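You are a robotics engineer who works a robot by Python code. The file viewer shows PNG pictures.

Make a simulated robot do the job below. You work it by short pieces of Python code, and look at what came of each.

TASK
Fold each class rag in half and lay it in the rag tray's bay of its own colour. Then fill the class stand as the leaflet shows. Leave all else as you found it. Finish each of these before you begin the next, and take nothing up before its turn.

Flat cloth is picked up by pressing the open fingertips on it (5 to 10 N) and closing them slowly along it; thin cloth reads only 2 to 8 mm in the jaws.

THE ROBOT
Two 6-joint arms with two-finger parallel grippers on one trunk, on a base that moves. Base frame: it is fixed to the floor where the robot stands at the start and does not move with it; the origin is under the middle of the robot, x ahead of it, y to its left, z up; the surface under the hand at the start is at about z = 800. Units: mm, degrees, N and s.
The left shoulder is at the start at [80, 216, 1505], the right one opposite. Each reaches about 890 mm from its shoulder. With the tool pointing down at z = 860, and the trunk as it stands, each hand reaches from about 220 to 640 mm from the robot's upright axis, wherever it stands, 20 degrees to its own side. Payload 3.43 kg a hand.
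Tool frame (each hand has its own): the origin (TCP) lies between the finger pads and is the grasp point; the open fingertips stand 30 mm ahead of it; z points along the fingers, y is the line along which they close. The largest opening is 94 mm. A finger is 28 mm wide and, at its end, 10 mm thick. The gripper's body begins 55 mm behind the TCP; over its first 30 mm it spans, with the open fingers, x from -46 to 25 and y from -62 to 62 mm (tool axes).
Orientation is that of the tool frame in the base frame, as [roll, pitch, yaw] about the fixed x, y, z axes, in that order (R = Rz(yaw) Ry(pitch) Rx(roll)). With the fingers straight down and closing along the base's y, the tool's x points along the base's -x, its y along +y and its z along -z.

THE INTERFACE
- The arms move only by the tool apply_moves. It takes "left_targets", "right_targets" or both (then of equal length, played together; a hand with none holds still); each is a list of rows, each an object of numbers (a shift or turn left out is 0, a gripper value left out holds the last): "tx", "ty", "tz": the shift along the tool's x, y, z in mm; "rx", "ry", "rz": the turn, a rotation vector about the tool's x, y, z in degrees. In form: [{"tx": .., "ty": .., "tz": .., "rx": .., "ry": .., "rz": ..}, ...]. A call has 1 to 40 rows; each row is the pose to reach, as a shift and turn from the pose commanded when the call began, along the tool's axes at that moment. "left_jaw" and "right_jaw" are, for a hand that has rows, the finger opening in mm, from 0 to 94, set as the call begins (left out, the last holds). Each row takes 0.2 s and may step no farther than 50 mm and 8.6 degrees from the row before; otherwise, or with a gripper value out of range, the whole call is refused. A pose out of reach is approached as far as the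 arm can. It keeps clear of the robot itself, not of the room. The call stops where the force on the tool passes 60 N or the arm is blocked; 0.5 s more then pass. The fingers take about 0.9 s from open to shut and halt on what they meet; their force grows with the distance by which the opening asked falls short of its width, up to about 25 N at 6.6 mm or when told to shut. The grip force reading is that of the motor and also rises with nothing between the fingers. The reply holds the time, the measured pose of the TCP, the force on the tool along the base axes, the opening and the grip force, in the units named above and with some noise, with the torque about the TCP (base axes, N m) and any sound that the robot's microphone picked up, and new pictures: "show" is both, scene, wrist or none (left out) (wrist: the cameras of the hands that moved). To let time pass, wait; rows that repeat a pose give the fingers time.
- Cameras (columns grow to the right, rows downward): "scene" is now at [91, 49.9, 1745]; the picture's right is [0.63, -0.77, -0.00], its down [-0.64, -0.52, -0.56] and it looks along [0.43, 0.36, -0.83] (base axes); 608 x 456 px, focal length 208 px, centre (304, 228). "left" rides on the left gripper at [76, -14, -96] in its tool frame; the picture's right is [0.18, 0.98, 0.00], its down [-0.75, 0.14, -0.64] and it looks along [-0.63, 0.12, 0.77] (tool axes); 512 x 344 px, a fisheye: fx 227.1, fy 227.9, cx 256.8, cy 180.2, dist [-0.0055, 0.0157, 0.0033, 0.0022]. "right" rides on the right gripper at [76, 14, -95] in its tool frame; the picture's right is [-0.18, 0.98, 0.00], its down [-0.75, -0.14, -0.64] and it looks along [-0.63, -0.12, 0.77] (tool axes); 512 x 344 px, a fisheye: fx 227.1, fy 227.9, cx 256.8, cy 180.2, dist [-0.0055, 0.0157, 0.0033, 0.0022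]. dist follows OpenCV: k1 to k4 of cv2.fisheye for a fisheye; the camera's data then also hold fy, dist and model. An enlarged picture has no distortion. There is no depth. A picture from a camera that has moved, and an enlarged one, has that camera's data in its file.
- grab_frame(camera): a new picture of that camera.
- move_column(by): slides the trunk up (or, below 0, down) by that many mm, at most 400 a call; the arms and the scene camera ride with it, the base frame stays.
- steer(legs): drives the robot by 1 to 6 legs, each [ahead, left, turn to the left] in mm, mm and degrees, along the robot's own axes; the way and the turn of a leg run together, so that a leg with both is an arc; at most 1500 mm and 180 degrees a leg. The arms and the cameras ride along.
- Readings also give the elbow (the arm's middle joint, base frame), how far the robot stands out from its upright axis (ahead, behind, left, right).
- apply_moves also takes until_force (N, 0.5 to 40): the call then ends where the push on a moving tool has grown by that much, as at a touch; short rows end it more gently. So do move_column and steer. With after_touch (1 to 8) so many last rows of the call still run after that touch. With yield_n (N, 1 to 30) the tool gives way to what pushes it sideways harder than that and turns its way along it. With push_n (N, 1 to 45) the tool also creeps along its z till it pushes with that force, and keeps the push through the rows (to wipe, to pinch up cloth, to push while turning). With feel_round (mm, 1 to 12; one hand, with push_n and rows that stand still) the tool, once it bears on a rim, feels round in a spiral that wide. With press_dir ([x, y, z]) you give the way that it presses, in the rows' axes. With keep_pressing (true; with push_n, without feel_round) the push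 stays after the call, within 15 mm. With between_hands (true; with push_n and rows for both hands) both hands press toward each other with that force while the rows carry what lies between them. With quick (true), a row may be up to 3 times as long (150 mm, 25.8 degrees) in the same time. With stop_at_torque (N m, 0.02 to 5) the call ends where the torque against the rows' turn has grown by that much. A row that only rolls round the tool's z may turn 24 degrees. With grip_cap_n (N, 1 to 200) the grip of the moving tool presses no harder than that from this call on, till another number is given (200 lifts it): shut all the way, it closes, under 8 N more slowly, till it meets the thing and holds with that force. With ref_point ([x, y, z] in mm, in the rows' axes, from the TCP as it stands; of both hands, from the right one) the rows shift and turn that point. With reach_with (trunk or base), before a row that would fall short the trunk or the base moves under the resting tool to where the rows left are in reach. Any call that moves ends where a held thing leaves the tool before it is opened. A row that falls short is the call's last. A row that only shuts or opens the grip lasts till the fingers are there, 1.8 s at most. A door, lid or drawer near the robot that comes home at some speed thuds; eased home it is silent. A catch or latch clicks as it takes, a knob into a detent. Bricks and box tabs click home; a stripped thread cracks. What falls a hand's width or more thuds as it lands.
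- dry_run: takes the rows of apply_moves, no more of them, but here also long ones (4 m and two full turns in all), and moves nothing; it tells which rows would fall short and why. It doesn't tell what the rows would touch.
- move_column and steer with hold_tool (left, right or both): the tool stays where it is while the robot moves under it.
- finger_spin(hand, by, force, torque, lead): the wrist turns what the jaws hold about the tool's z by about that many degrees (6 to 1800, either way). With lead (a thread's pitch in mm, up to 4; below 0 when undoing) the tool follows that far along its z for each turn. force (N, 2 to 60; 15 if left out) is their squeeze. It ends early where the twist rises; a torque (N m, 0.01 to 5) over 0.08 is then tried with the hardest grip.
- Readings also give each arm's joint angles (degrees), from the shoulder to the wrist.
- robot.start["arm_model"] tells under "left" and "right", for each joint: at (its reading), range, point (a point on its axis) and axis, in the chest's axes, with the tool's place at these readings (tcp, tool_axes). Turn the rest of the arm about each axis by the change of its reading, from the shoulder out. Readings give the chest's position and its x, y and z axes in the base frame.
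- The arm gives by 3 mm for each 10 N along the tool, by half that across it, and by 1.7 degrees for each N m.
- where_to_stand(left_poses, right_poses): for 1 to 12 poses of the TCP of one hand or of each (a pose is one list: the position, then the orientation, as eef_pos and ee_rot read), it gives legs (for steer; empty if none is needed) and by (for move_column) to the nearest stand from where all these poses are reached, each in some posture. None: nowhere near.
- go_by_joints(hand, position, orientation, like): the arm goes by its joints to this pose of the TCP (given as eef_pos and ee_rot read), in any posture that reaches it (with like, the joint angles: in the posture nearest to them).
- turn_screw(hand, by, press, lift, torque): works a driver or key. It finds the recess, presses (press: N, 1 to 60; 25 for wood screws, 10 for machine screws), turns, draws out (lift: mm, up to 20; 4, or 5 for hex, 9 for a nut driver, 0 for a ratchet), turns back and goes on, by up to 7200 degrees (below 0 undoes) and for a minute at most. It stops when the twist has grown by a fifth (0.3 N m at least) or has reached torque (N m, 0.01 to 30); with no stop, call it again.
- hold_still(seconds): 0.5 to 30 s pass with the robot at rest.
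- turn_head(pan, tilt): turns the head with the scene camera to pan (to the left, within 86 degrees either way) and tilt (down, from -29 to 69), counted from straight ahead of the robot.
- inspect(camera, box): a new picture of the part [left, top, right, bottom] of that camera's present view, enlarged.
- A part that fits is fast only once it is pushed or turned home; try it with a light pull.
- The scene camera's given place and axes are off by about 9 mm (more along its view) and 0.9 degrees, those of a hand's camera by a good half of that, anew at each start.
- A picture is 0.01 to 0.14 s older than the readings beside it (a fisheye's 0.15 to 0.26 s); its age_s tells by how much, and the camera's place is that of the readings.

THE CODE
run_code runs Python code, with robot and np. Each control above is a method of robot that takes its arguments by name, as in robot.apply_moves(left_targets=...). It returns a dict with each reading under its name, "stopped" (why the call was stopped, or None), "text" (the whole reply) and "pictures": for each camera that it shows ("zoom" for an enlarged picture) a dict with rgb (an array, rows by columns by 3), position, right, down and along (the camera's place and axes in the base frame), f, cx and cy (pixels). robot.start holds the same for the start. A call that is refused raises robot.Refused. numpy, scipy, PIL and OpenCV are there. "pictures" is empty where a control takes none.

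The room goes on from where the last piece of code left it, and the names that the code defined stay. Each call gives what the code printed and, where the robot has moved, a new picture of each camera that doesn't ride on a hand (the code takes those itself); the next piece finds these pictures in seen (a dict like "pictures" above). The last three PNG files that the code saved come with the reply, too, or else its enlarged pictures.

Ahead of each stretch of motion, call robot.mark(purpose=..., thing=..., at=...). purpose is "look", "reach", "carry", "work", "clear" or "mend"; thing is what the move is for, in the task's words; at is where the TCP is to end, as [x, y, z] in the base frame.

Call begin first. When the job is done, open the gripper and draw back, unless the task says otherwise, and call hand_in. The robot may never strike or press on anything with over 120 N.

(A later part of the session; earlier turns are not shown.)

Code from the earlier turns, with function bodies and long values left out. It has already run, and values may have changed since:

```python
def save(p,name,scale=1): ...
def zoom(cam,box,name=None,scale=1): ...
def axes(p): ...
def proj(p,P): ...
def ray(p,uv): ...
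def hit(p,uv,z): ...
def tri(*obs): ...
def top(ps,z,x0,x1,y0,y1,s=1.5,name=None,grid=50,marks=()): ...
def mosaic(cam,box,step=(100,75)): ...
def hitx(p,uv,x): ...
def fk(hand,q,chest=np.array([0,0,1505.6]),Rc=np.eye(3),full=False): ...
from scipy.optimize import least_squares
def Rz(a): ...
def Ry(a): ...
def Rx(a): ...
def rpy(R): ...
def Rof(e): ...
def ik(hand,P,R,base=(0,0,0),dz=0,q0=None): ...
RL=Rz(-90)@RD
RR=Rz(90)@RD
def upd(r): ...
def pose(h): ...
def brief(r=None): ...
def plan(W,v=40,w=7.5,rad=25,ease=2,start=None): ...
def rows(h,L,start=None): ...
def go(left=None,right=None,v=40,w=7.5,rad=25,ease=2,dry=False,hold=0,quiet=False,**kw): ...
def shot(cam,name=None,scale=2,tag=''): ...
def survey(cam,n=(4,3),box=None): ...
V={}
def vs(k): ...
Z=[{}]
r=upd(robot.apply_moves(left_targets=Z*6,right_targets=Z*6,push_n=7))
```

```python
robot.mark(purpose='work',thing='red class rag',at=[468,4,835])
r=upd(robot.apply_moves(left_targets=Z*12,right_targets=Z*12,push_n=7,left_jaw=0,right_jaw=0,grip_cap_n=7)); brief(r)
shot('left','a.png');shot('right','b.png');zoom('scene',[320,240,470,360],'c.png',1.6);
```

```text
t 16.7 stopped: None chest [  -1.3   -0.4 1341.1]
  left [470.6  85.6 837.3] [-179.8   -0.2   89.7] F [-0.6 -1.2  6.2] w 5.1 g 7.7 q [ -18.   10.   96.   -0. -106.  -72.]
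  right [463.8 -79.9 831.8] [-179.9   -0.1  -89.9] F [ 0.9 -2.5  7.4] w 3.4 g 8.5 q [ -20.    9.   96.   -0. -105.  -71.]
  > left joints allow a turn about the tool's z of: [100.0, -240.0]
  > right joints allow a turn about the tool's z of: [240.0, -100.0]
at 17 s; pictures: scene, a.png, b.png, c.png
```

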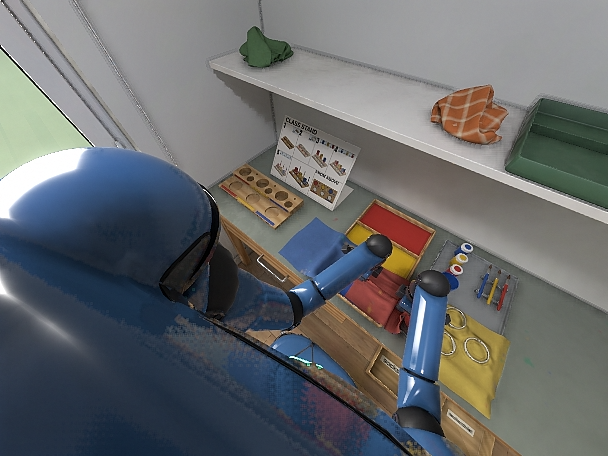

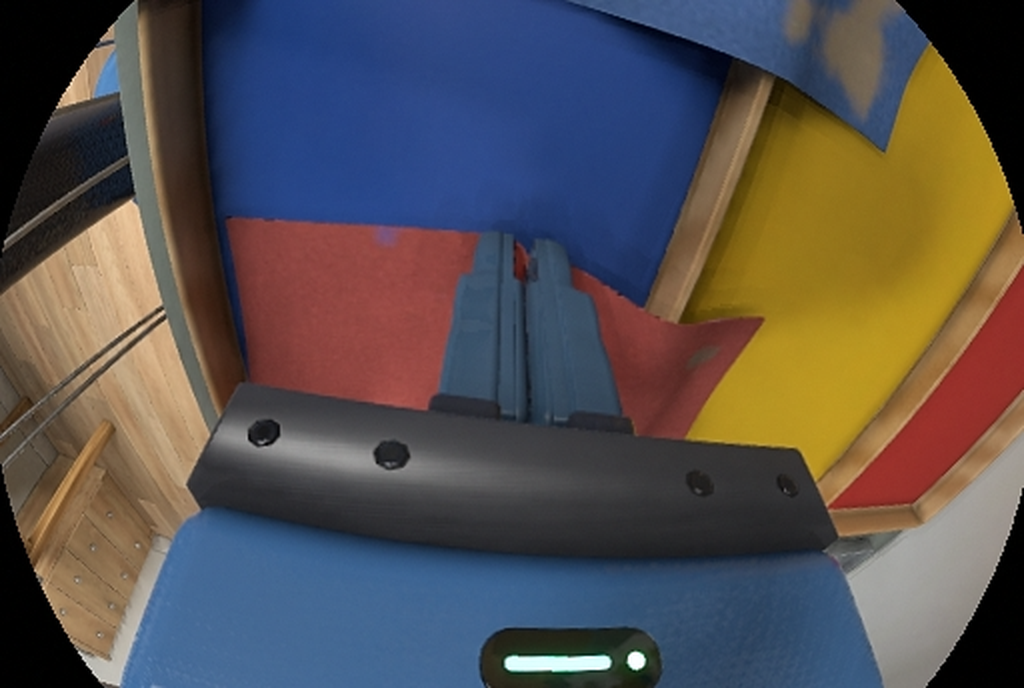

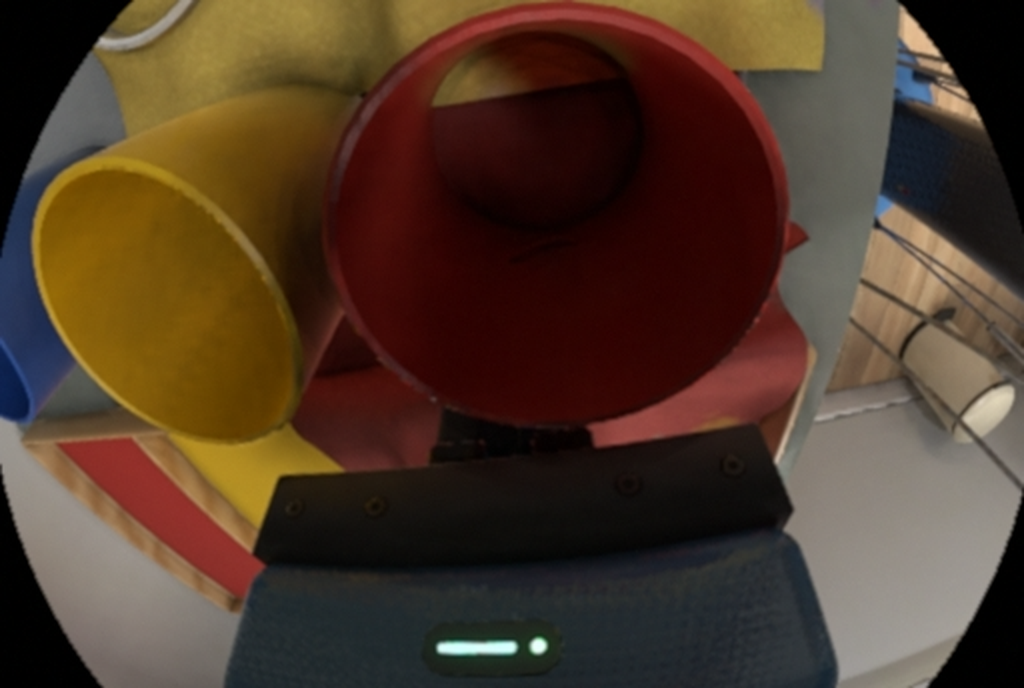

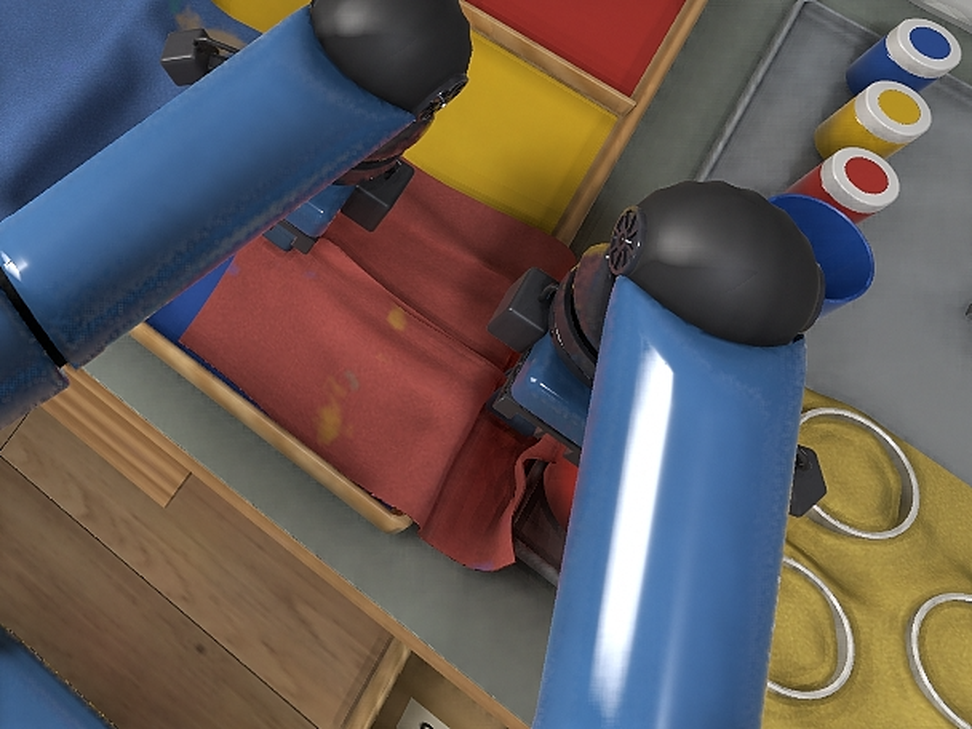

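```python
zoom('right',[200,0,350,150],'a.png',1.6);zoom('scene',[375,285,445,345],'b.png',1.6)
V['R3']=survey('right',(5,2))
top(vs('R3'),877,380,600,-240,-40,4,'c.png',grid=20,marks=[(439.5,-143.3,30.6),(527,-144,30.6)]);
```

```text
at 17 s; pictures: a.png, b.png, c.png
```

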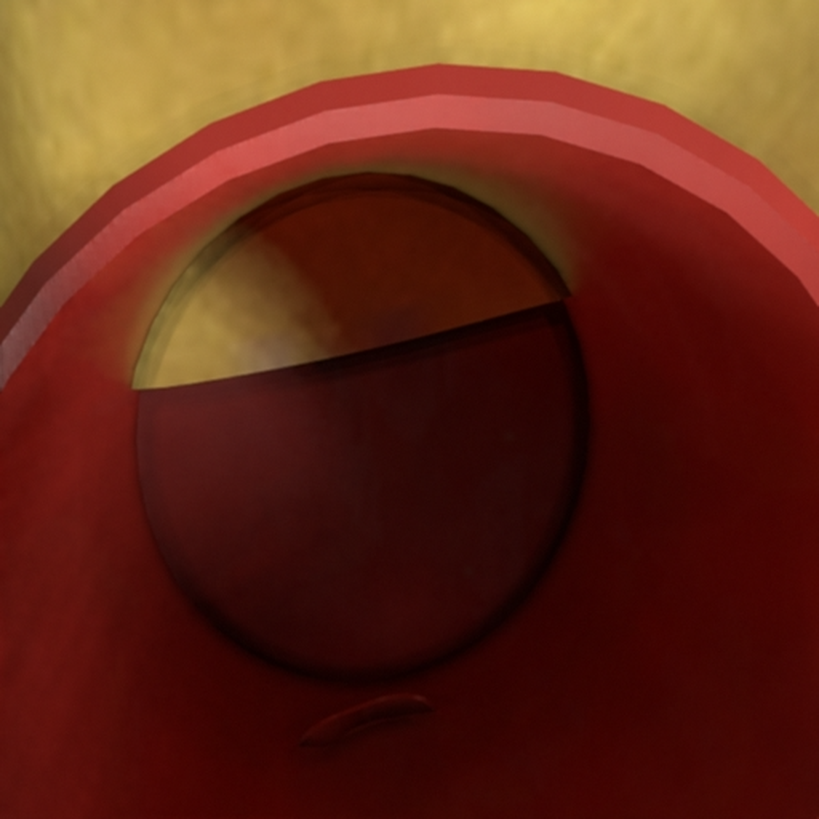

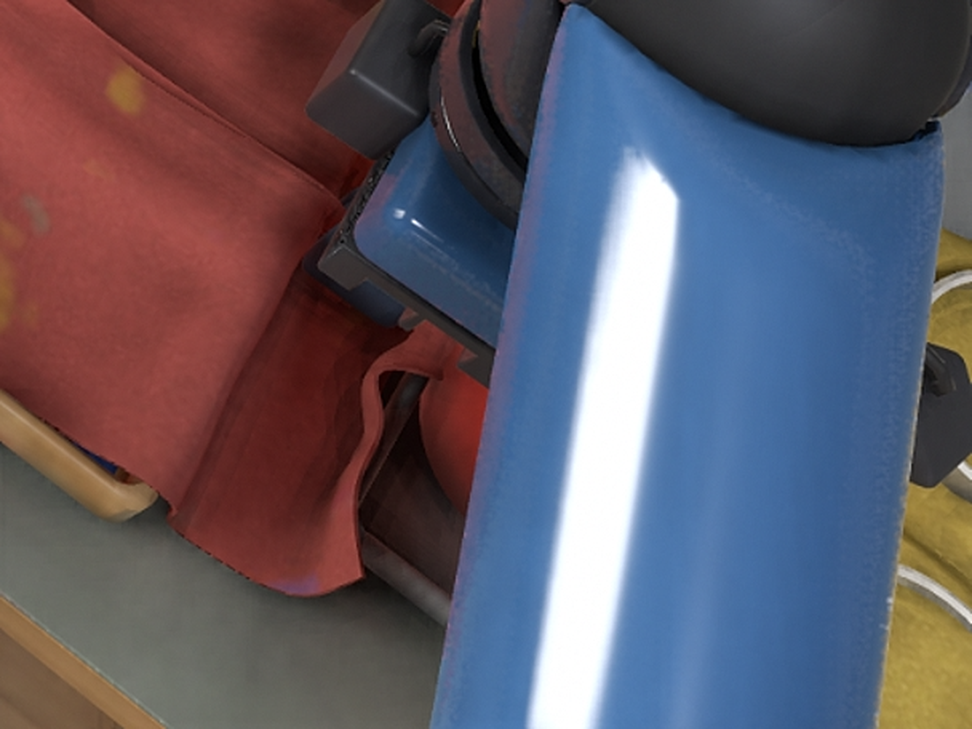

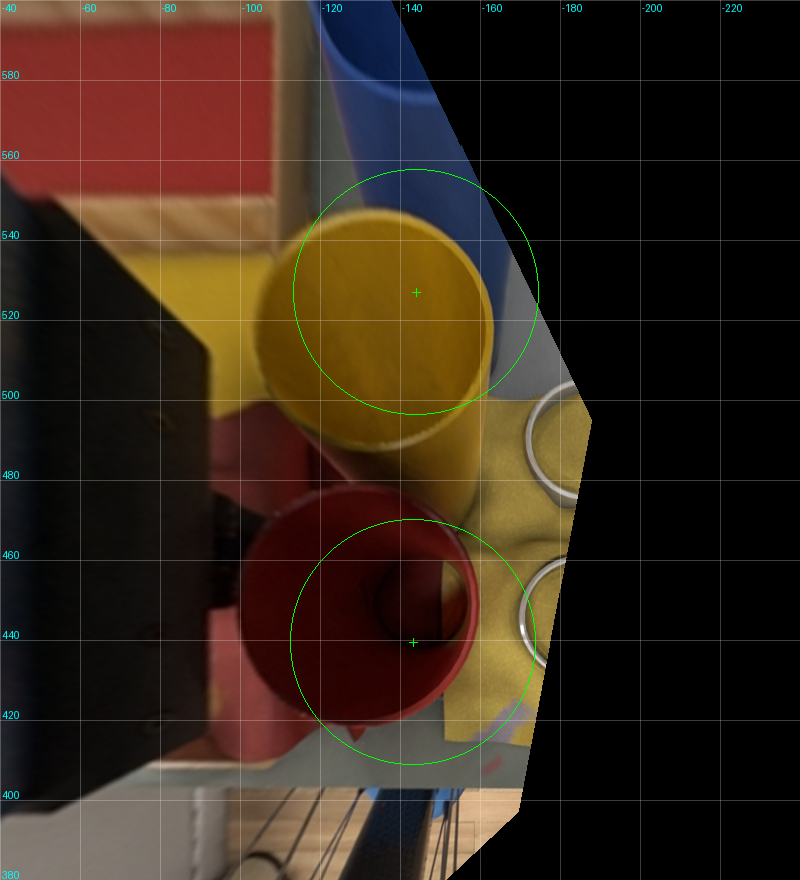

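```python
robot.mark(purpose='work',thing='red class rag',at=[468,4,875])
r=go(left=[((471,86,872),RL)],right=[((464,-80,870),RR)],v=5,grip_cap_n=15)
V['R4']=survey('right',(5,2)); save(V['R4'],'a.png',2)
zoom('scene',[340,255,460,350],'b.png',1.6)
top(vs('R4'),877,380,600,-240,-40,4,'c.png',grid=20,marks=[(448.5,-129.5,30.6),(517.5,-133.5,30.6)]);
```

```text
t 19.0 stopped: None chest [   0.6   -0.6 1341.4]
  left [470.5  86.3 869.1] [180.   -0.1  90.2] F [ 0.4  0.7 -0.2] w 2.9 g 14.6 q [ -18.   10.  101.    0. -112.  -72.]
  right [464.2 -79.3 866.6] [-180.     0.   -89.9] F [-0.2  0.7  0.3] w 3.0 g 14.5 q [ -20.   10.  102.    0. -111.  -70.]
  > left joints allow a turn about the tool's z of: [100.0, -240.0]
  > right joints allow a turn about the tool's z of: [240.0, -100.0]
at 19 s; pictures: scene, a.png, b.png, c.png
```

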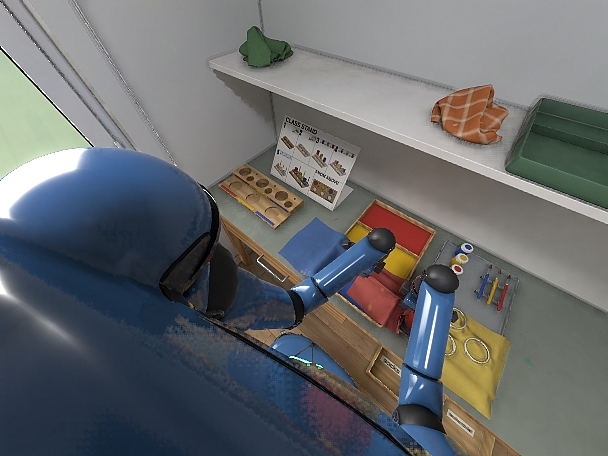

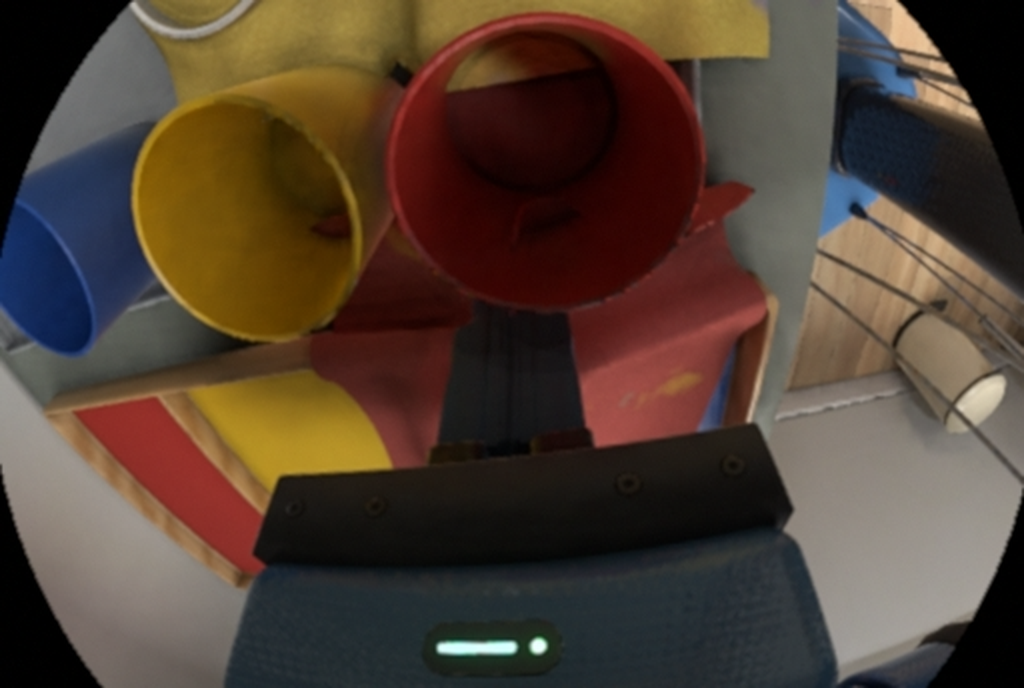

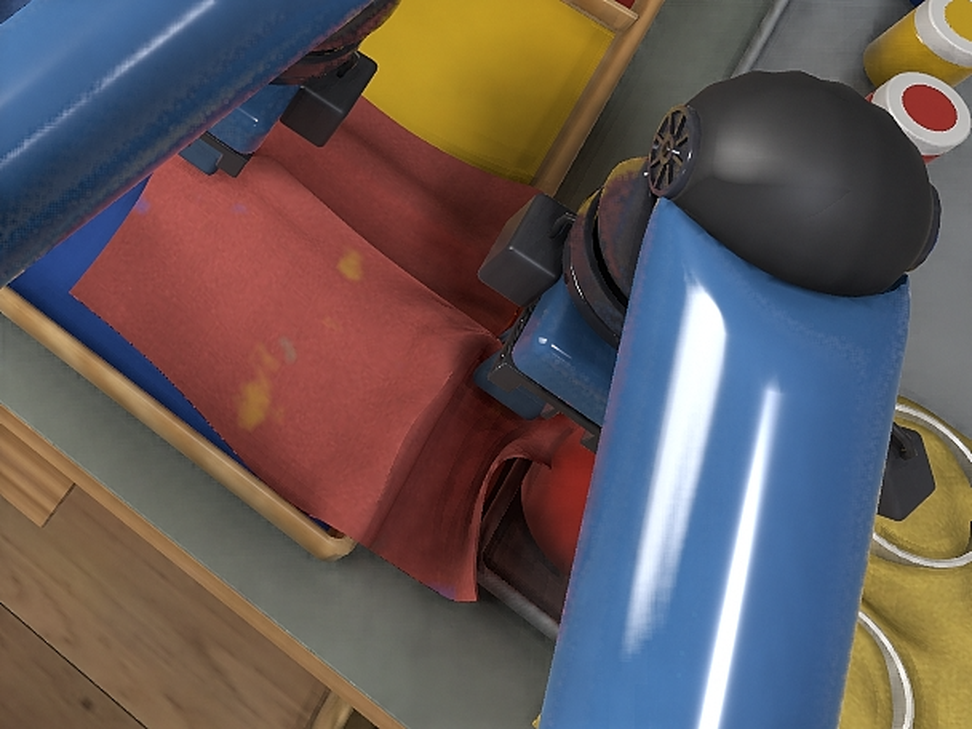

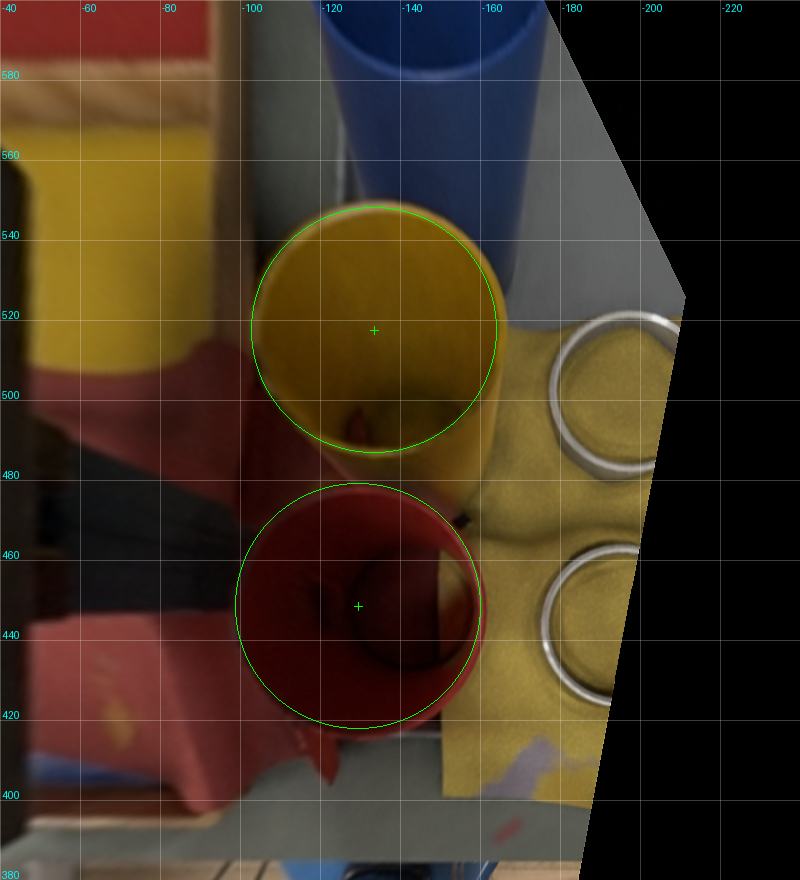

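```python
def tip(P,R): return (np.array(P,float)-30*R[:,2],R)
TL=lambda t:Ry(-t)@RL
TR=lambda t:Ry(-t)@RR
r=go(left=[tip((471,88,880),TL(14))],right=[tip((465,-81,878),TR(14))],v=6,w=3)
V['R5']=survey('right',(5,2)); save(V['R5'],'a.png',2)
zoom('scene',[340,255,460,350],'b.png',1.6)
top(vs('R5'),877,380,600,-240,-40,4,'c.png',grid=20,marks=[(448.5,-129.5,30.6),(517.5,-133.5,30.6)]);
```

```text
t 21.3 stopped: None chest [   0.6   -0.6 1341.4]
  left [464.9  86.6 908.1] [166.1   0.1  89.9] F [ 0.1 -0.7 -1. ] w 2.9 g 14.7 q [ -21.    4.  115.   -5. -106.  -71.]
  right [459.  -80.9 908.5] [-166.5    0.1  -89.7] F [ 0.1  0.6 -0.3] w 3.0 g 13.8 q [ -22.    4.  116.   -5. -107.  -70.]
  > left joints allow a turn about the tool's z of: [100.0, -240.0]
  > right joints allow a turn about the tool's z of: [240.0, -100.0]
at 21 s; pictures: scene, a.png, b.png, c.png
```

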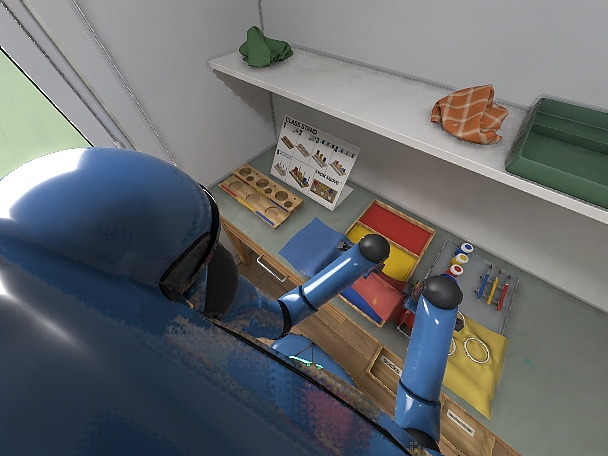

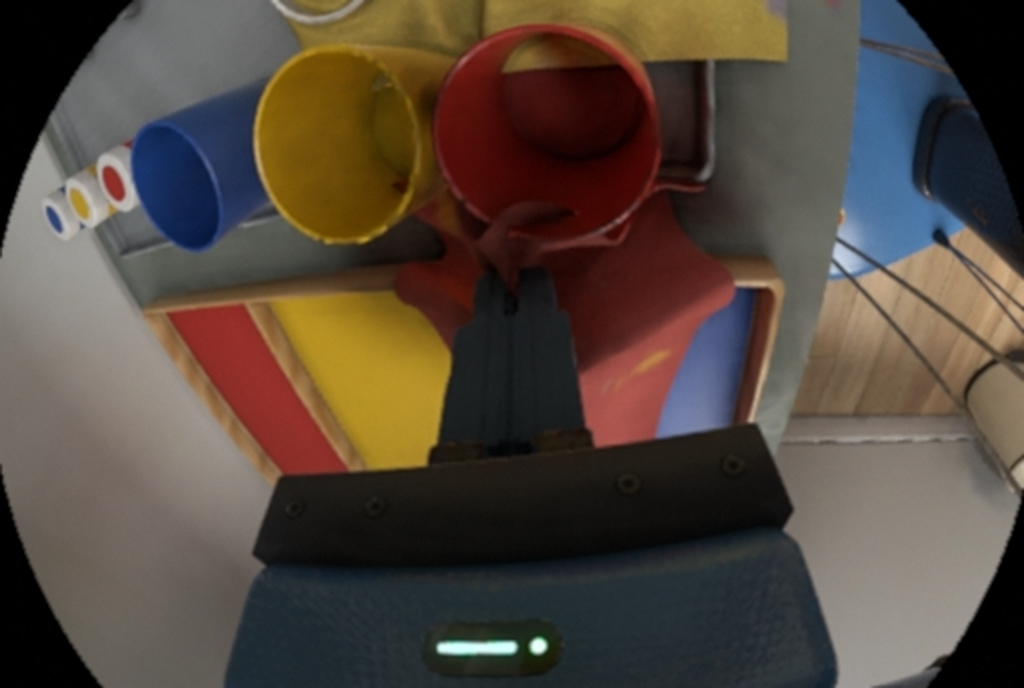

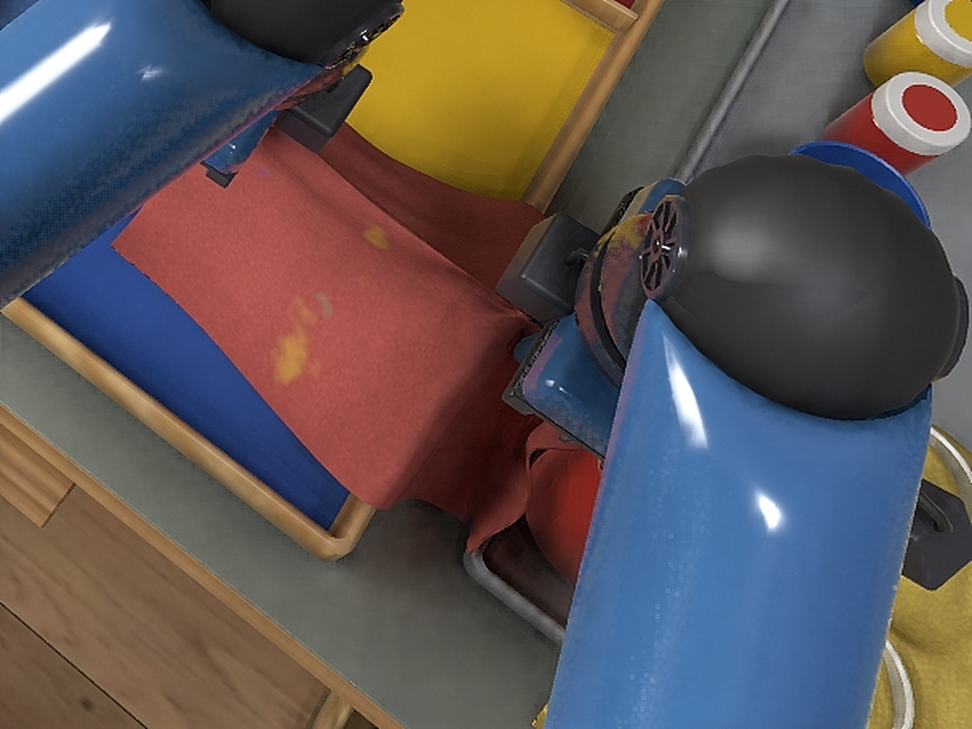

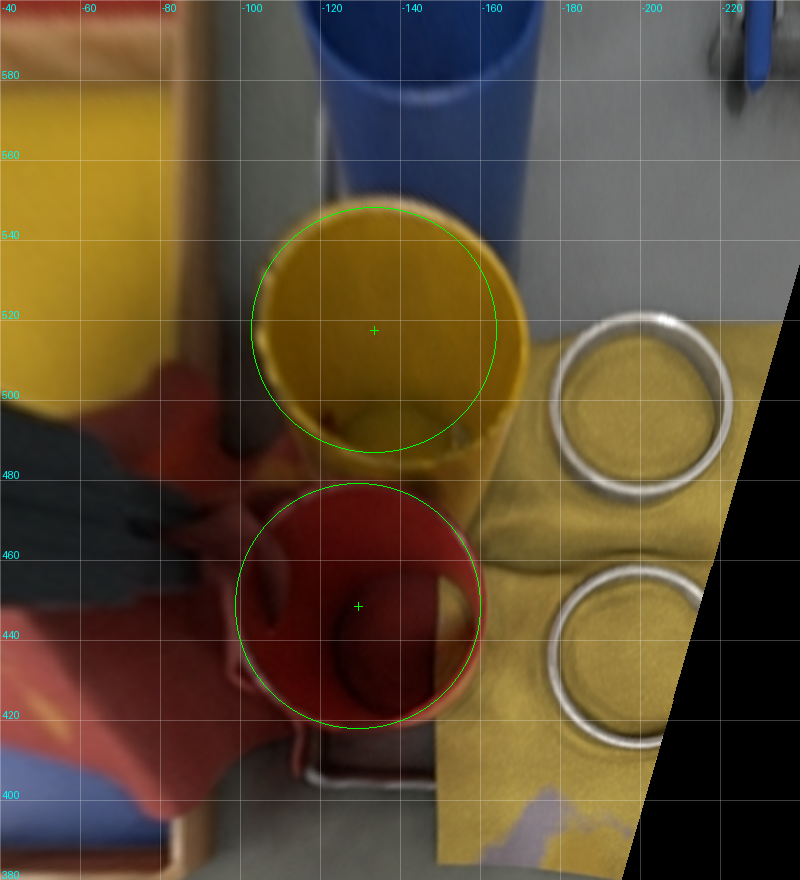

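```python
zoom('right',[120,10,300,150],'a.png',2)
p=shot('left','b.png')
zoom('right',[180,60,280,150],'c.png',2);
```

```text
at 21 s; pictures: a.png, b.png, c.png
```

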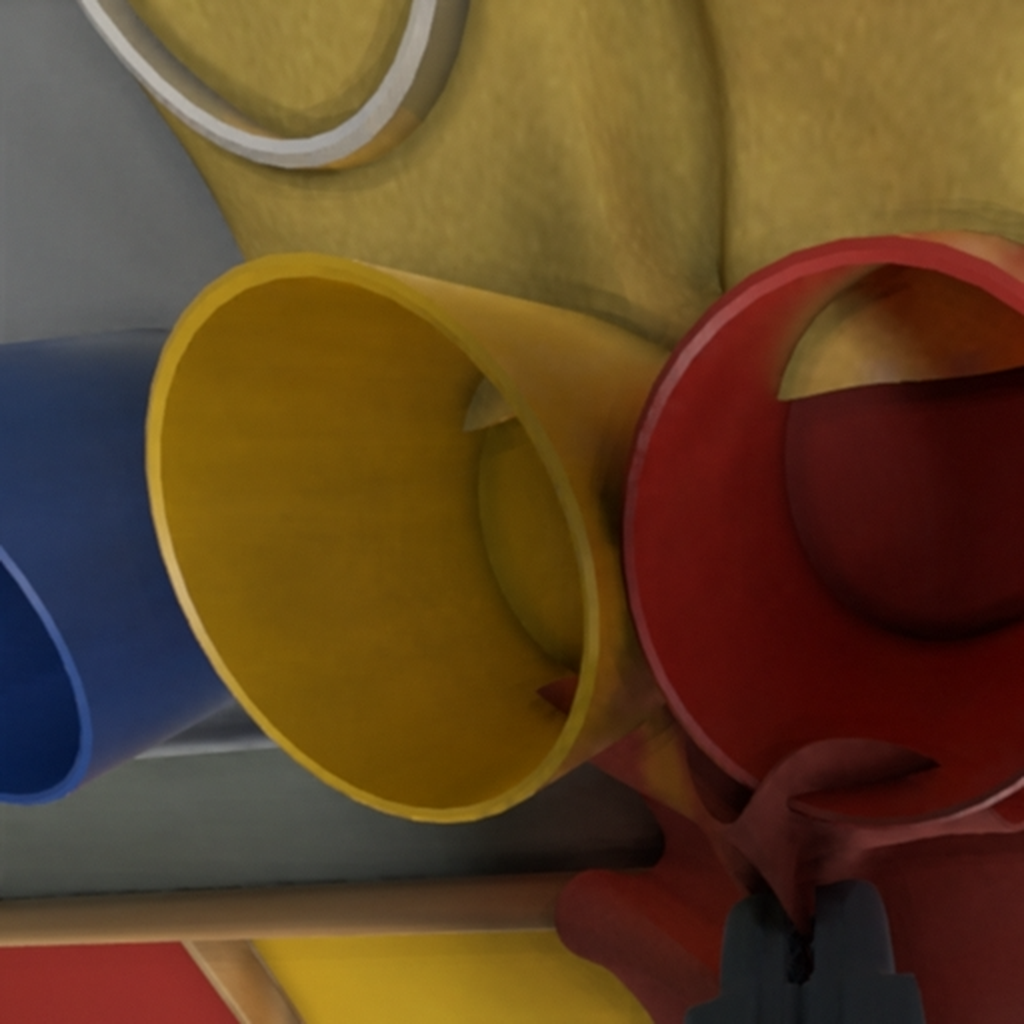

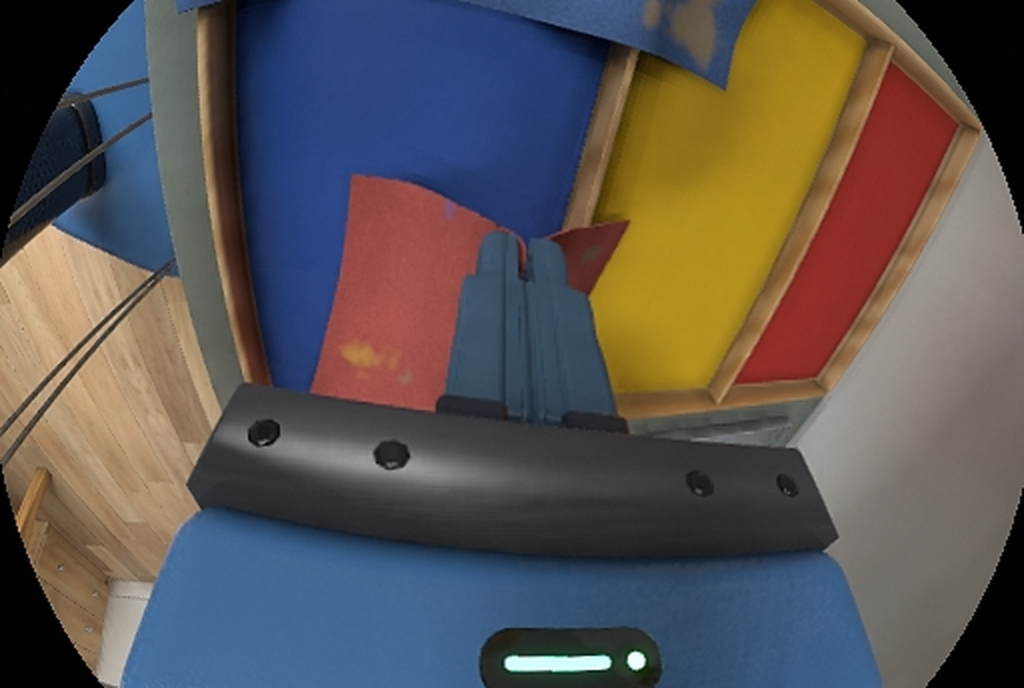

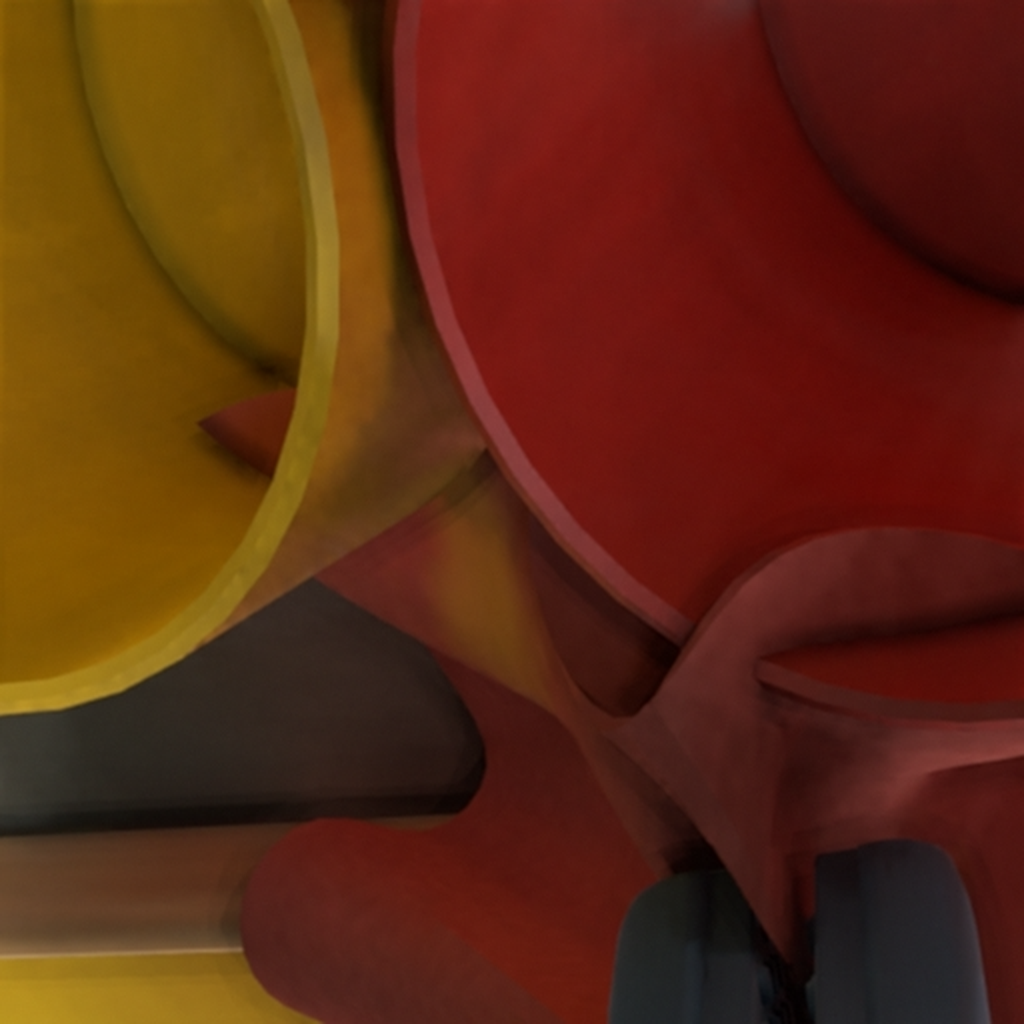

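```python
robot.mark(purpose='mend',thing='red class rag',at=[490,-15,916])
r=go(left=[tip((500,70,888),TL(16))],right=[tip((495,-102,887),TR(16))],v=4,w=3)
V['R6']=survey('right',(5,2)); save(V['R6'],'a.png',2)
zoom('right',[150,20,350,190],'b.png',2)
top(vs('R6'),877,380,600,-240,-40,4,'c.png',grid=20,marks=[(448.5,-129.5,30.6),(517.5,-133.5,30.6)]);
```

```text
t 23.8 stopped: None chest [   0.5   -0.6 1341.4]
  left [492.   70.3 916.3] [164.    0.2  90. ] F [ 0.7 -1.9 -0.1] w 2.9 g 14.2 q [ -22.    8.  112.   -6. -105.  -70.]
  right [ 487.1 -102.1  914.6] [-164.    -0.1  -90.1] F [ 0.   1.5 -0.8] w 3.0 g 13.8 q [ -18.    6.  114.   -5. -105.  -74.]
  > left joints allow a turn about the tool's z of: [100.0, -240.0]
  > right joints allow a turn about the tool's z of: [240.0, -90.0]
at 24 s; pictures: scene, a.png, b.png, c.png
```

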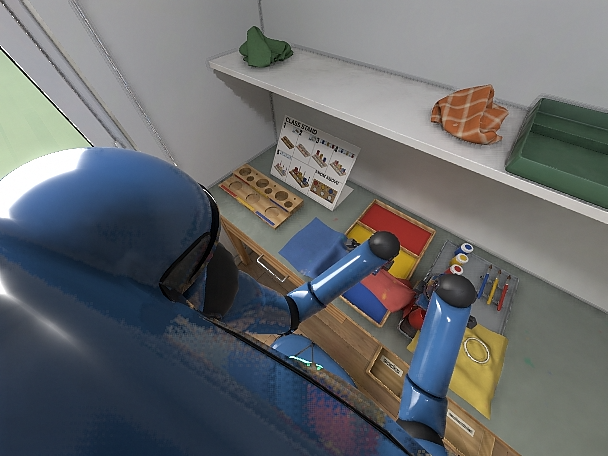

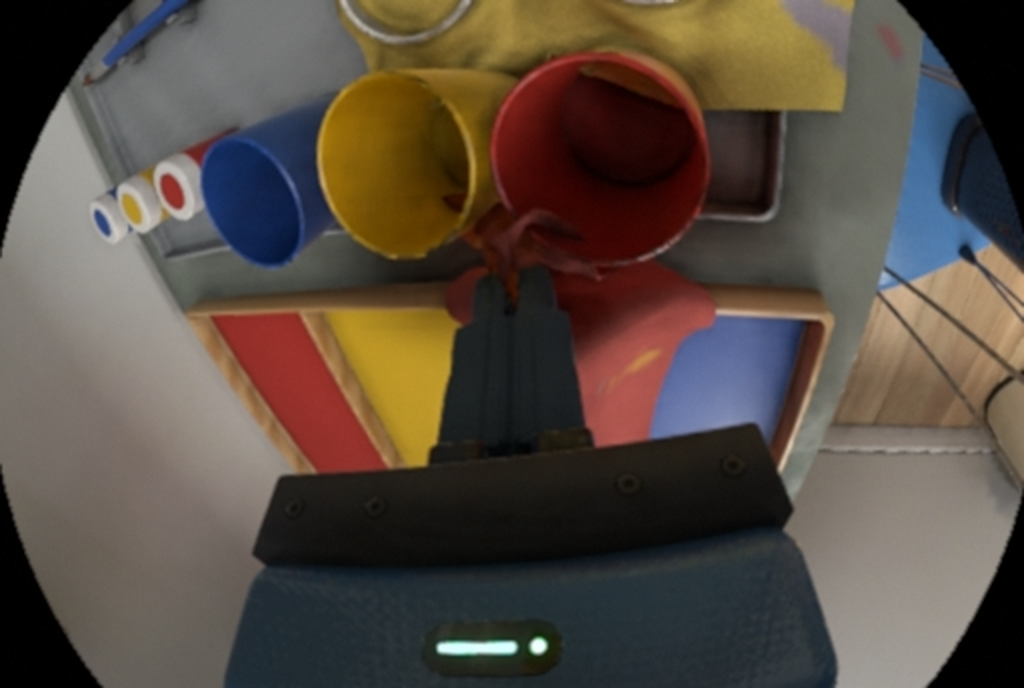

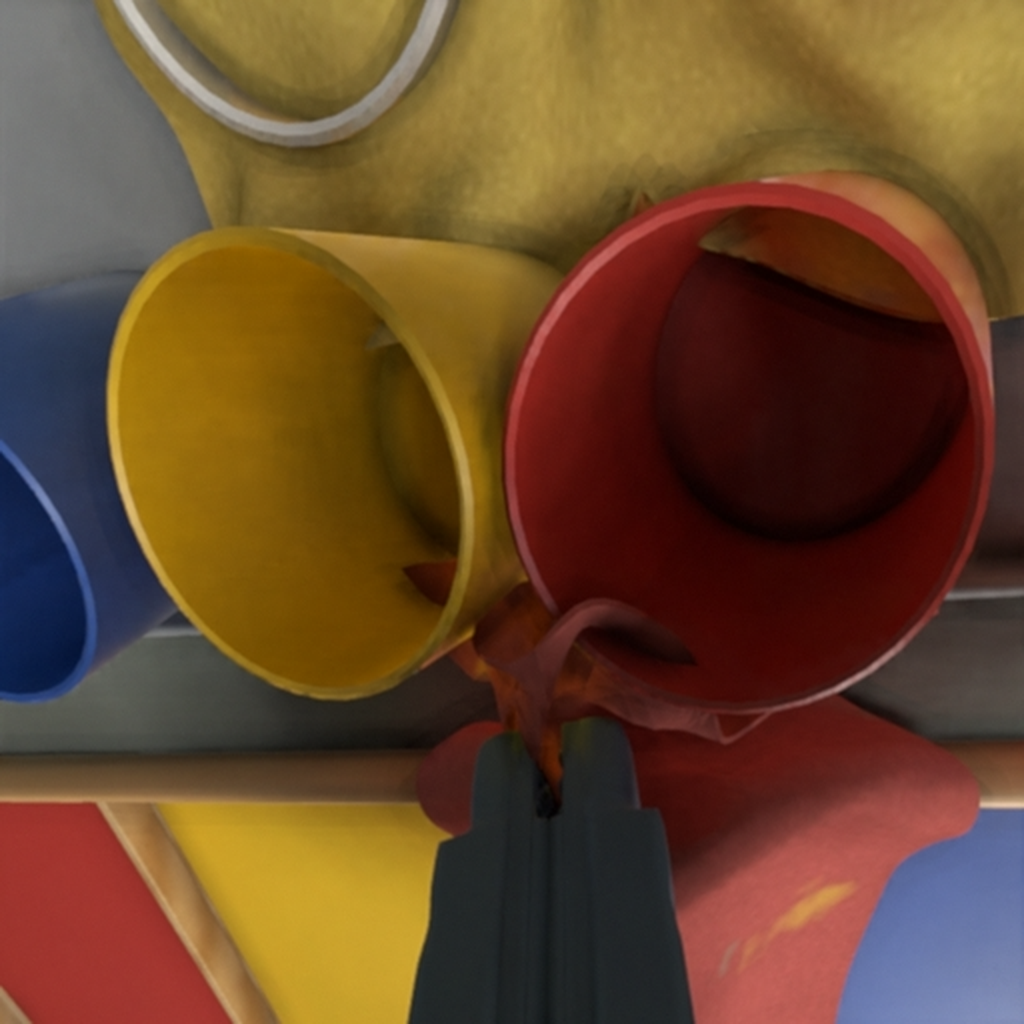

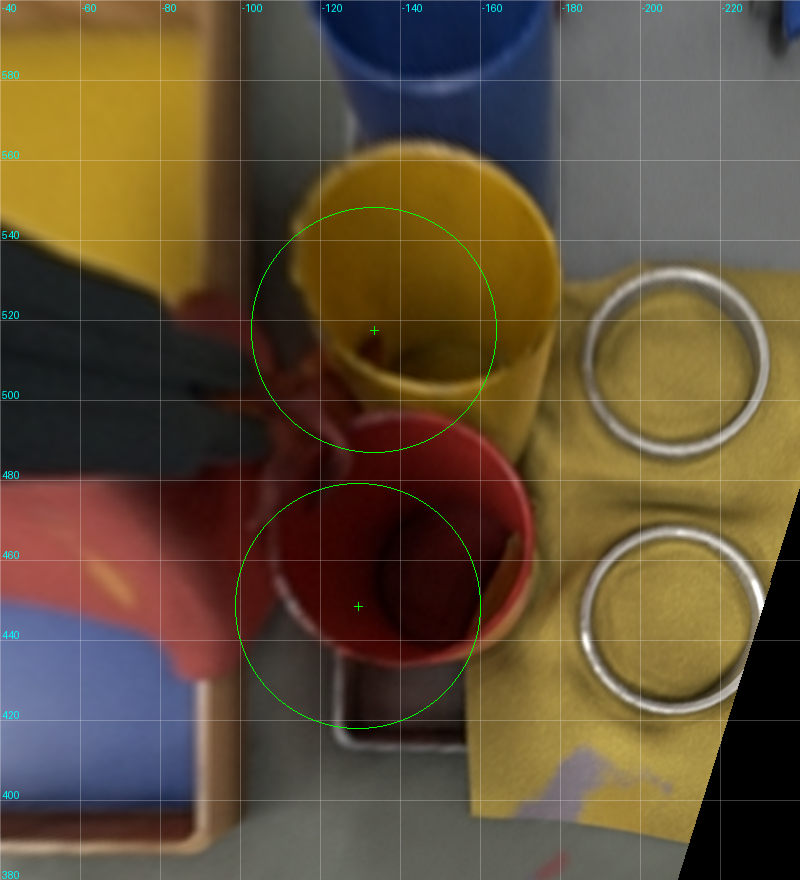

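```python
zb=zoom('right',[150,20,350,190])
def circ_res(p,pts,C,n,r):
    o=[]
    for uv in pts:
        d=ray(p,uv); X=p['position']+d*((C-p['position'])@n)/(d@n); o.append(np.linalg.norm(X-C)-r)
    return np.array(o)
def fitcup(p,rim,bot,C0,r=30.3,rb=27.8,H=70):
    def f(x):
        n=np.array([x[3],x[4],1.]);n/=np.linalg.norm(n)
        return np.r_[circ_res(p,rim,x[:3],n,r),circ_res(p,bot,x[:3]-H*n,n,rb)]
    s=least_squares(f,np.r_[C0,0,0]); return s.x[:3],np.degrees(s.x[3:]),np.abs(s.fun).max()
rr=np.array([(505,440),(530,340),(600,255),(700,197),(790,183),(880,212),(950,285),(990,380),(992,470),(965,570),(905,650),(830,697),(740,712),(660,695),(560,615),(520,545)])/2
rb=np.array([(657,380),(675,460),(720,510),(790,538),(870,520),(940,455),(968,390),(690,280)])/2
yr=np.array([(108,400),(120,320),(160,265),(230,229),(300,238),(370,290),(430,370),(465,460),(473,540),(455,620),(410,675),(345,700),(280,685),(200,630),(145,550),(115,470)])/2
yb=np.array([(378,400),(385,460),(410,510),(450,548),(390,350)])/2
for H in (62,70): print(fitcup(zb,rr,rb,[465,-140,880],H=H),fitcup(zb,yr,yb,[530,-140,880],H=H))
print(zb['position'])
zoom('scene',[370,270,450,345],'b.png',1.6);
```

```text
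(array([ 464.7, -143.3,  884.5]), array([ 5.3, -0.4]), np.float64(2.0569854937561693)) (array([ 524.7, -151.4,  890.6]), array([ 9.9, -7.9]), np.float64(1.527970554848892))
(array([ 464.6, -143.4,  884.3]), array([ 4. , -2.5]), np.float64(0.5738537146174458)) (array([ 526.8, -150.6,  886.9]), array([ 6.2, -8.4]), np.float64(0.8245101796212673))
[ 447.  -179.4 1003.6]
at 24 s; pictures: b.png
```

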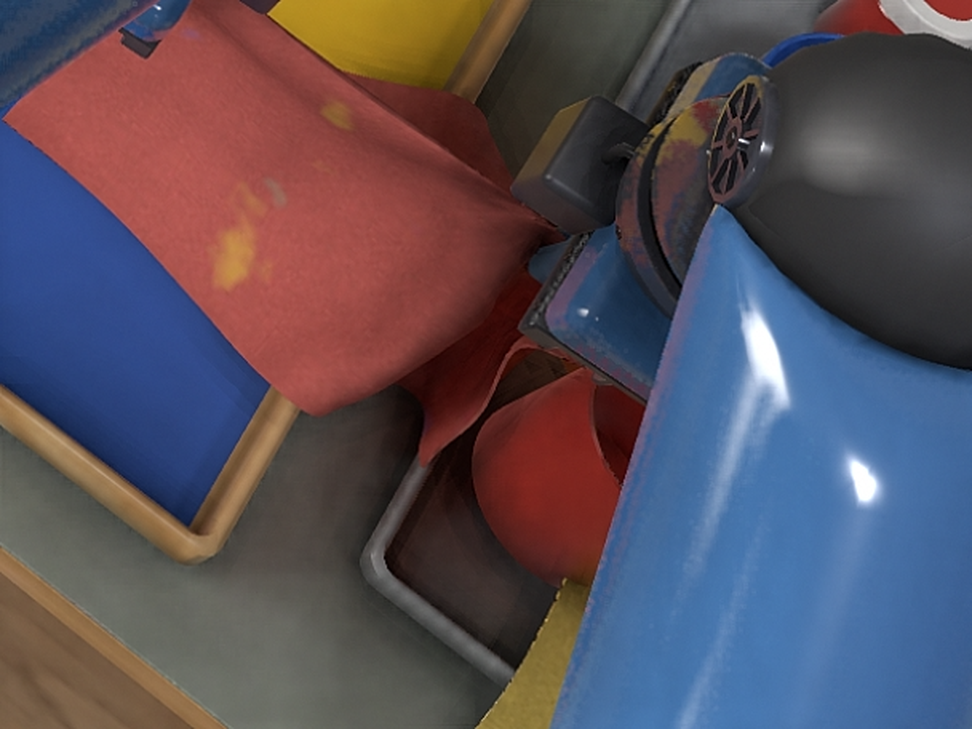

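```python
r=go(left=[tip((500,63,900),TL(19))],right=[tip((495,-106,900),TR(19))],v=4,w=3)
p=shot('right','a.png',2)
zb=zoom('right',[150,20,350,190],'b.png',2)
top([p,zb],880,380,600,-240,-40,4,'c.png',grid=20,marks=[(464.6,-143.4,30.3),(526.8,-150.6,30.3)]);
```

```text
t 25.2 stopped: None chest [   0.7   -0.5 1341.4]
  left [489.8  65.3 929.3] [161.1   0.   90.1] F [-0.9  0.7 -0.3] w 2.9 g 14.6 q [ -24.    8.  114.   -8. -104.  -69.]
  right [ 484.3 -105.   928.1] [-160.7    0.1  -90.1] F [ 0.3  0.9 -0.1] w 3.0 g 14.4 q [ -18.    4.  118.   -6. -104.  -74.]
  > left joints allow a turn about the tool's z of: [100.0, -240.0]
  > right joints allow a turn about the tool's z of: [240.0, -90.0]
at 25 s; pictures: scene, a.png, b.png, c.png
```

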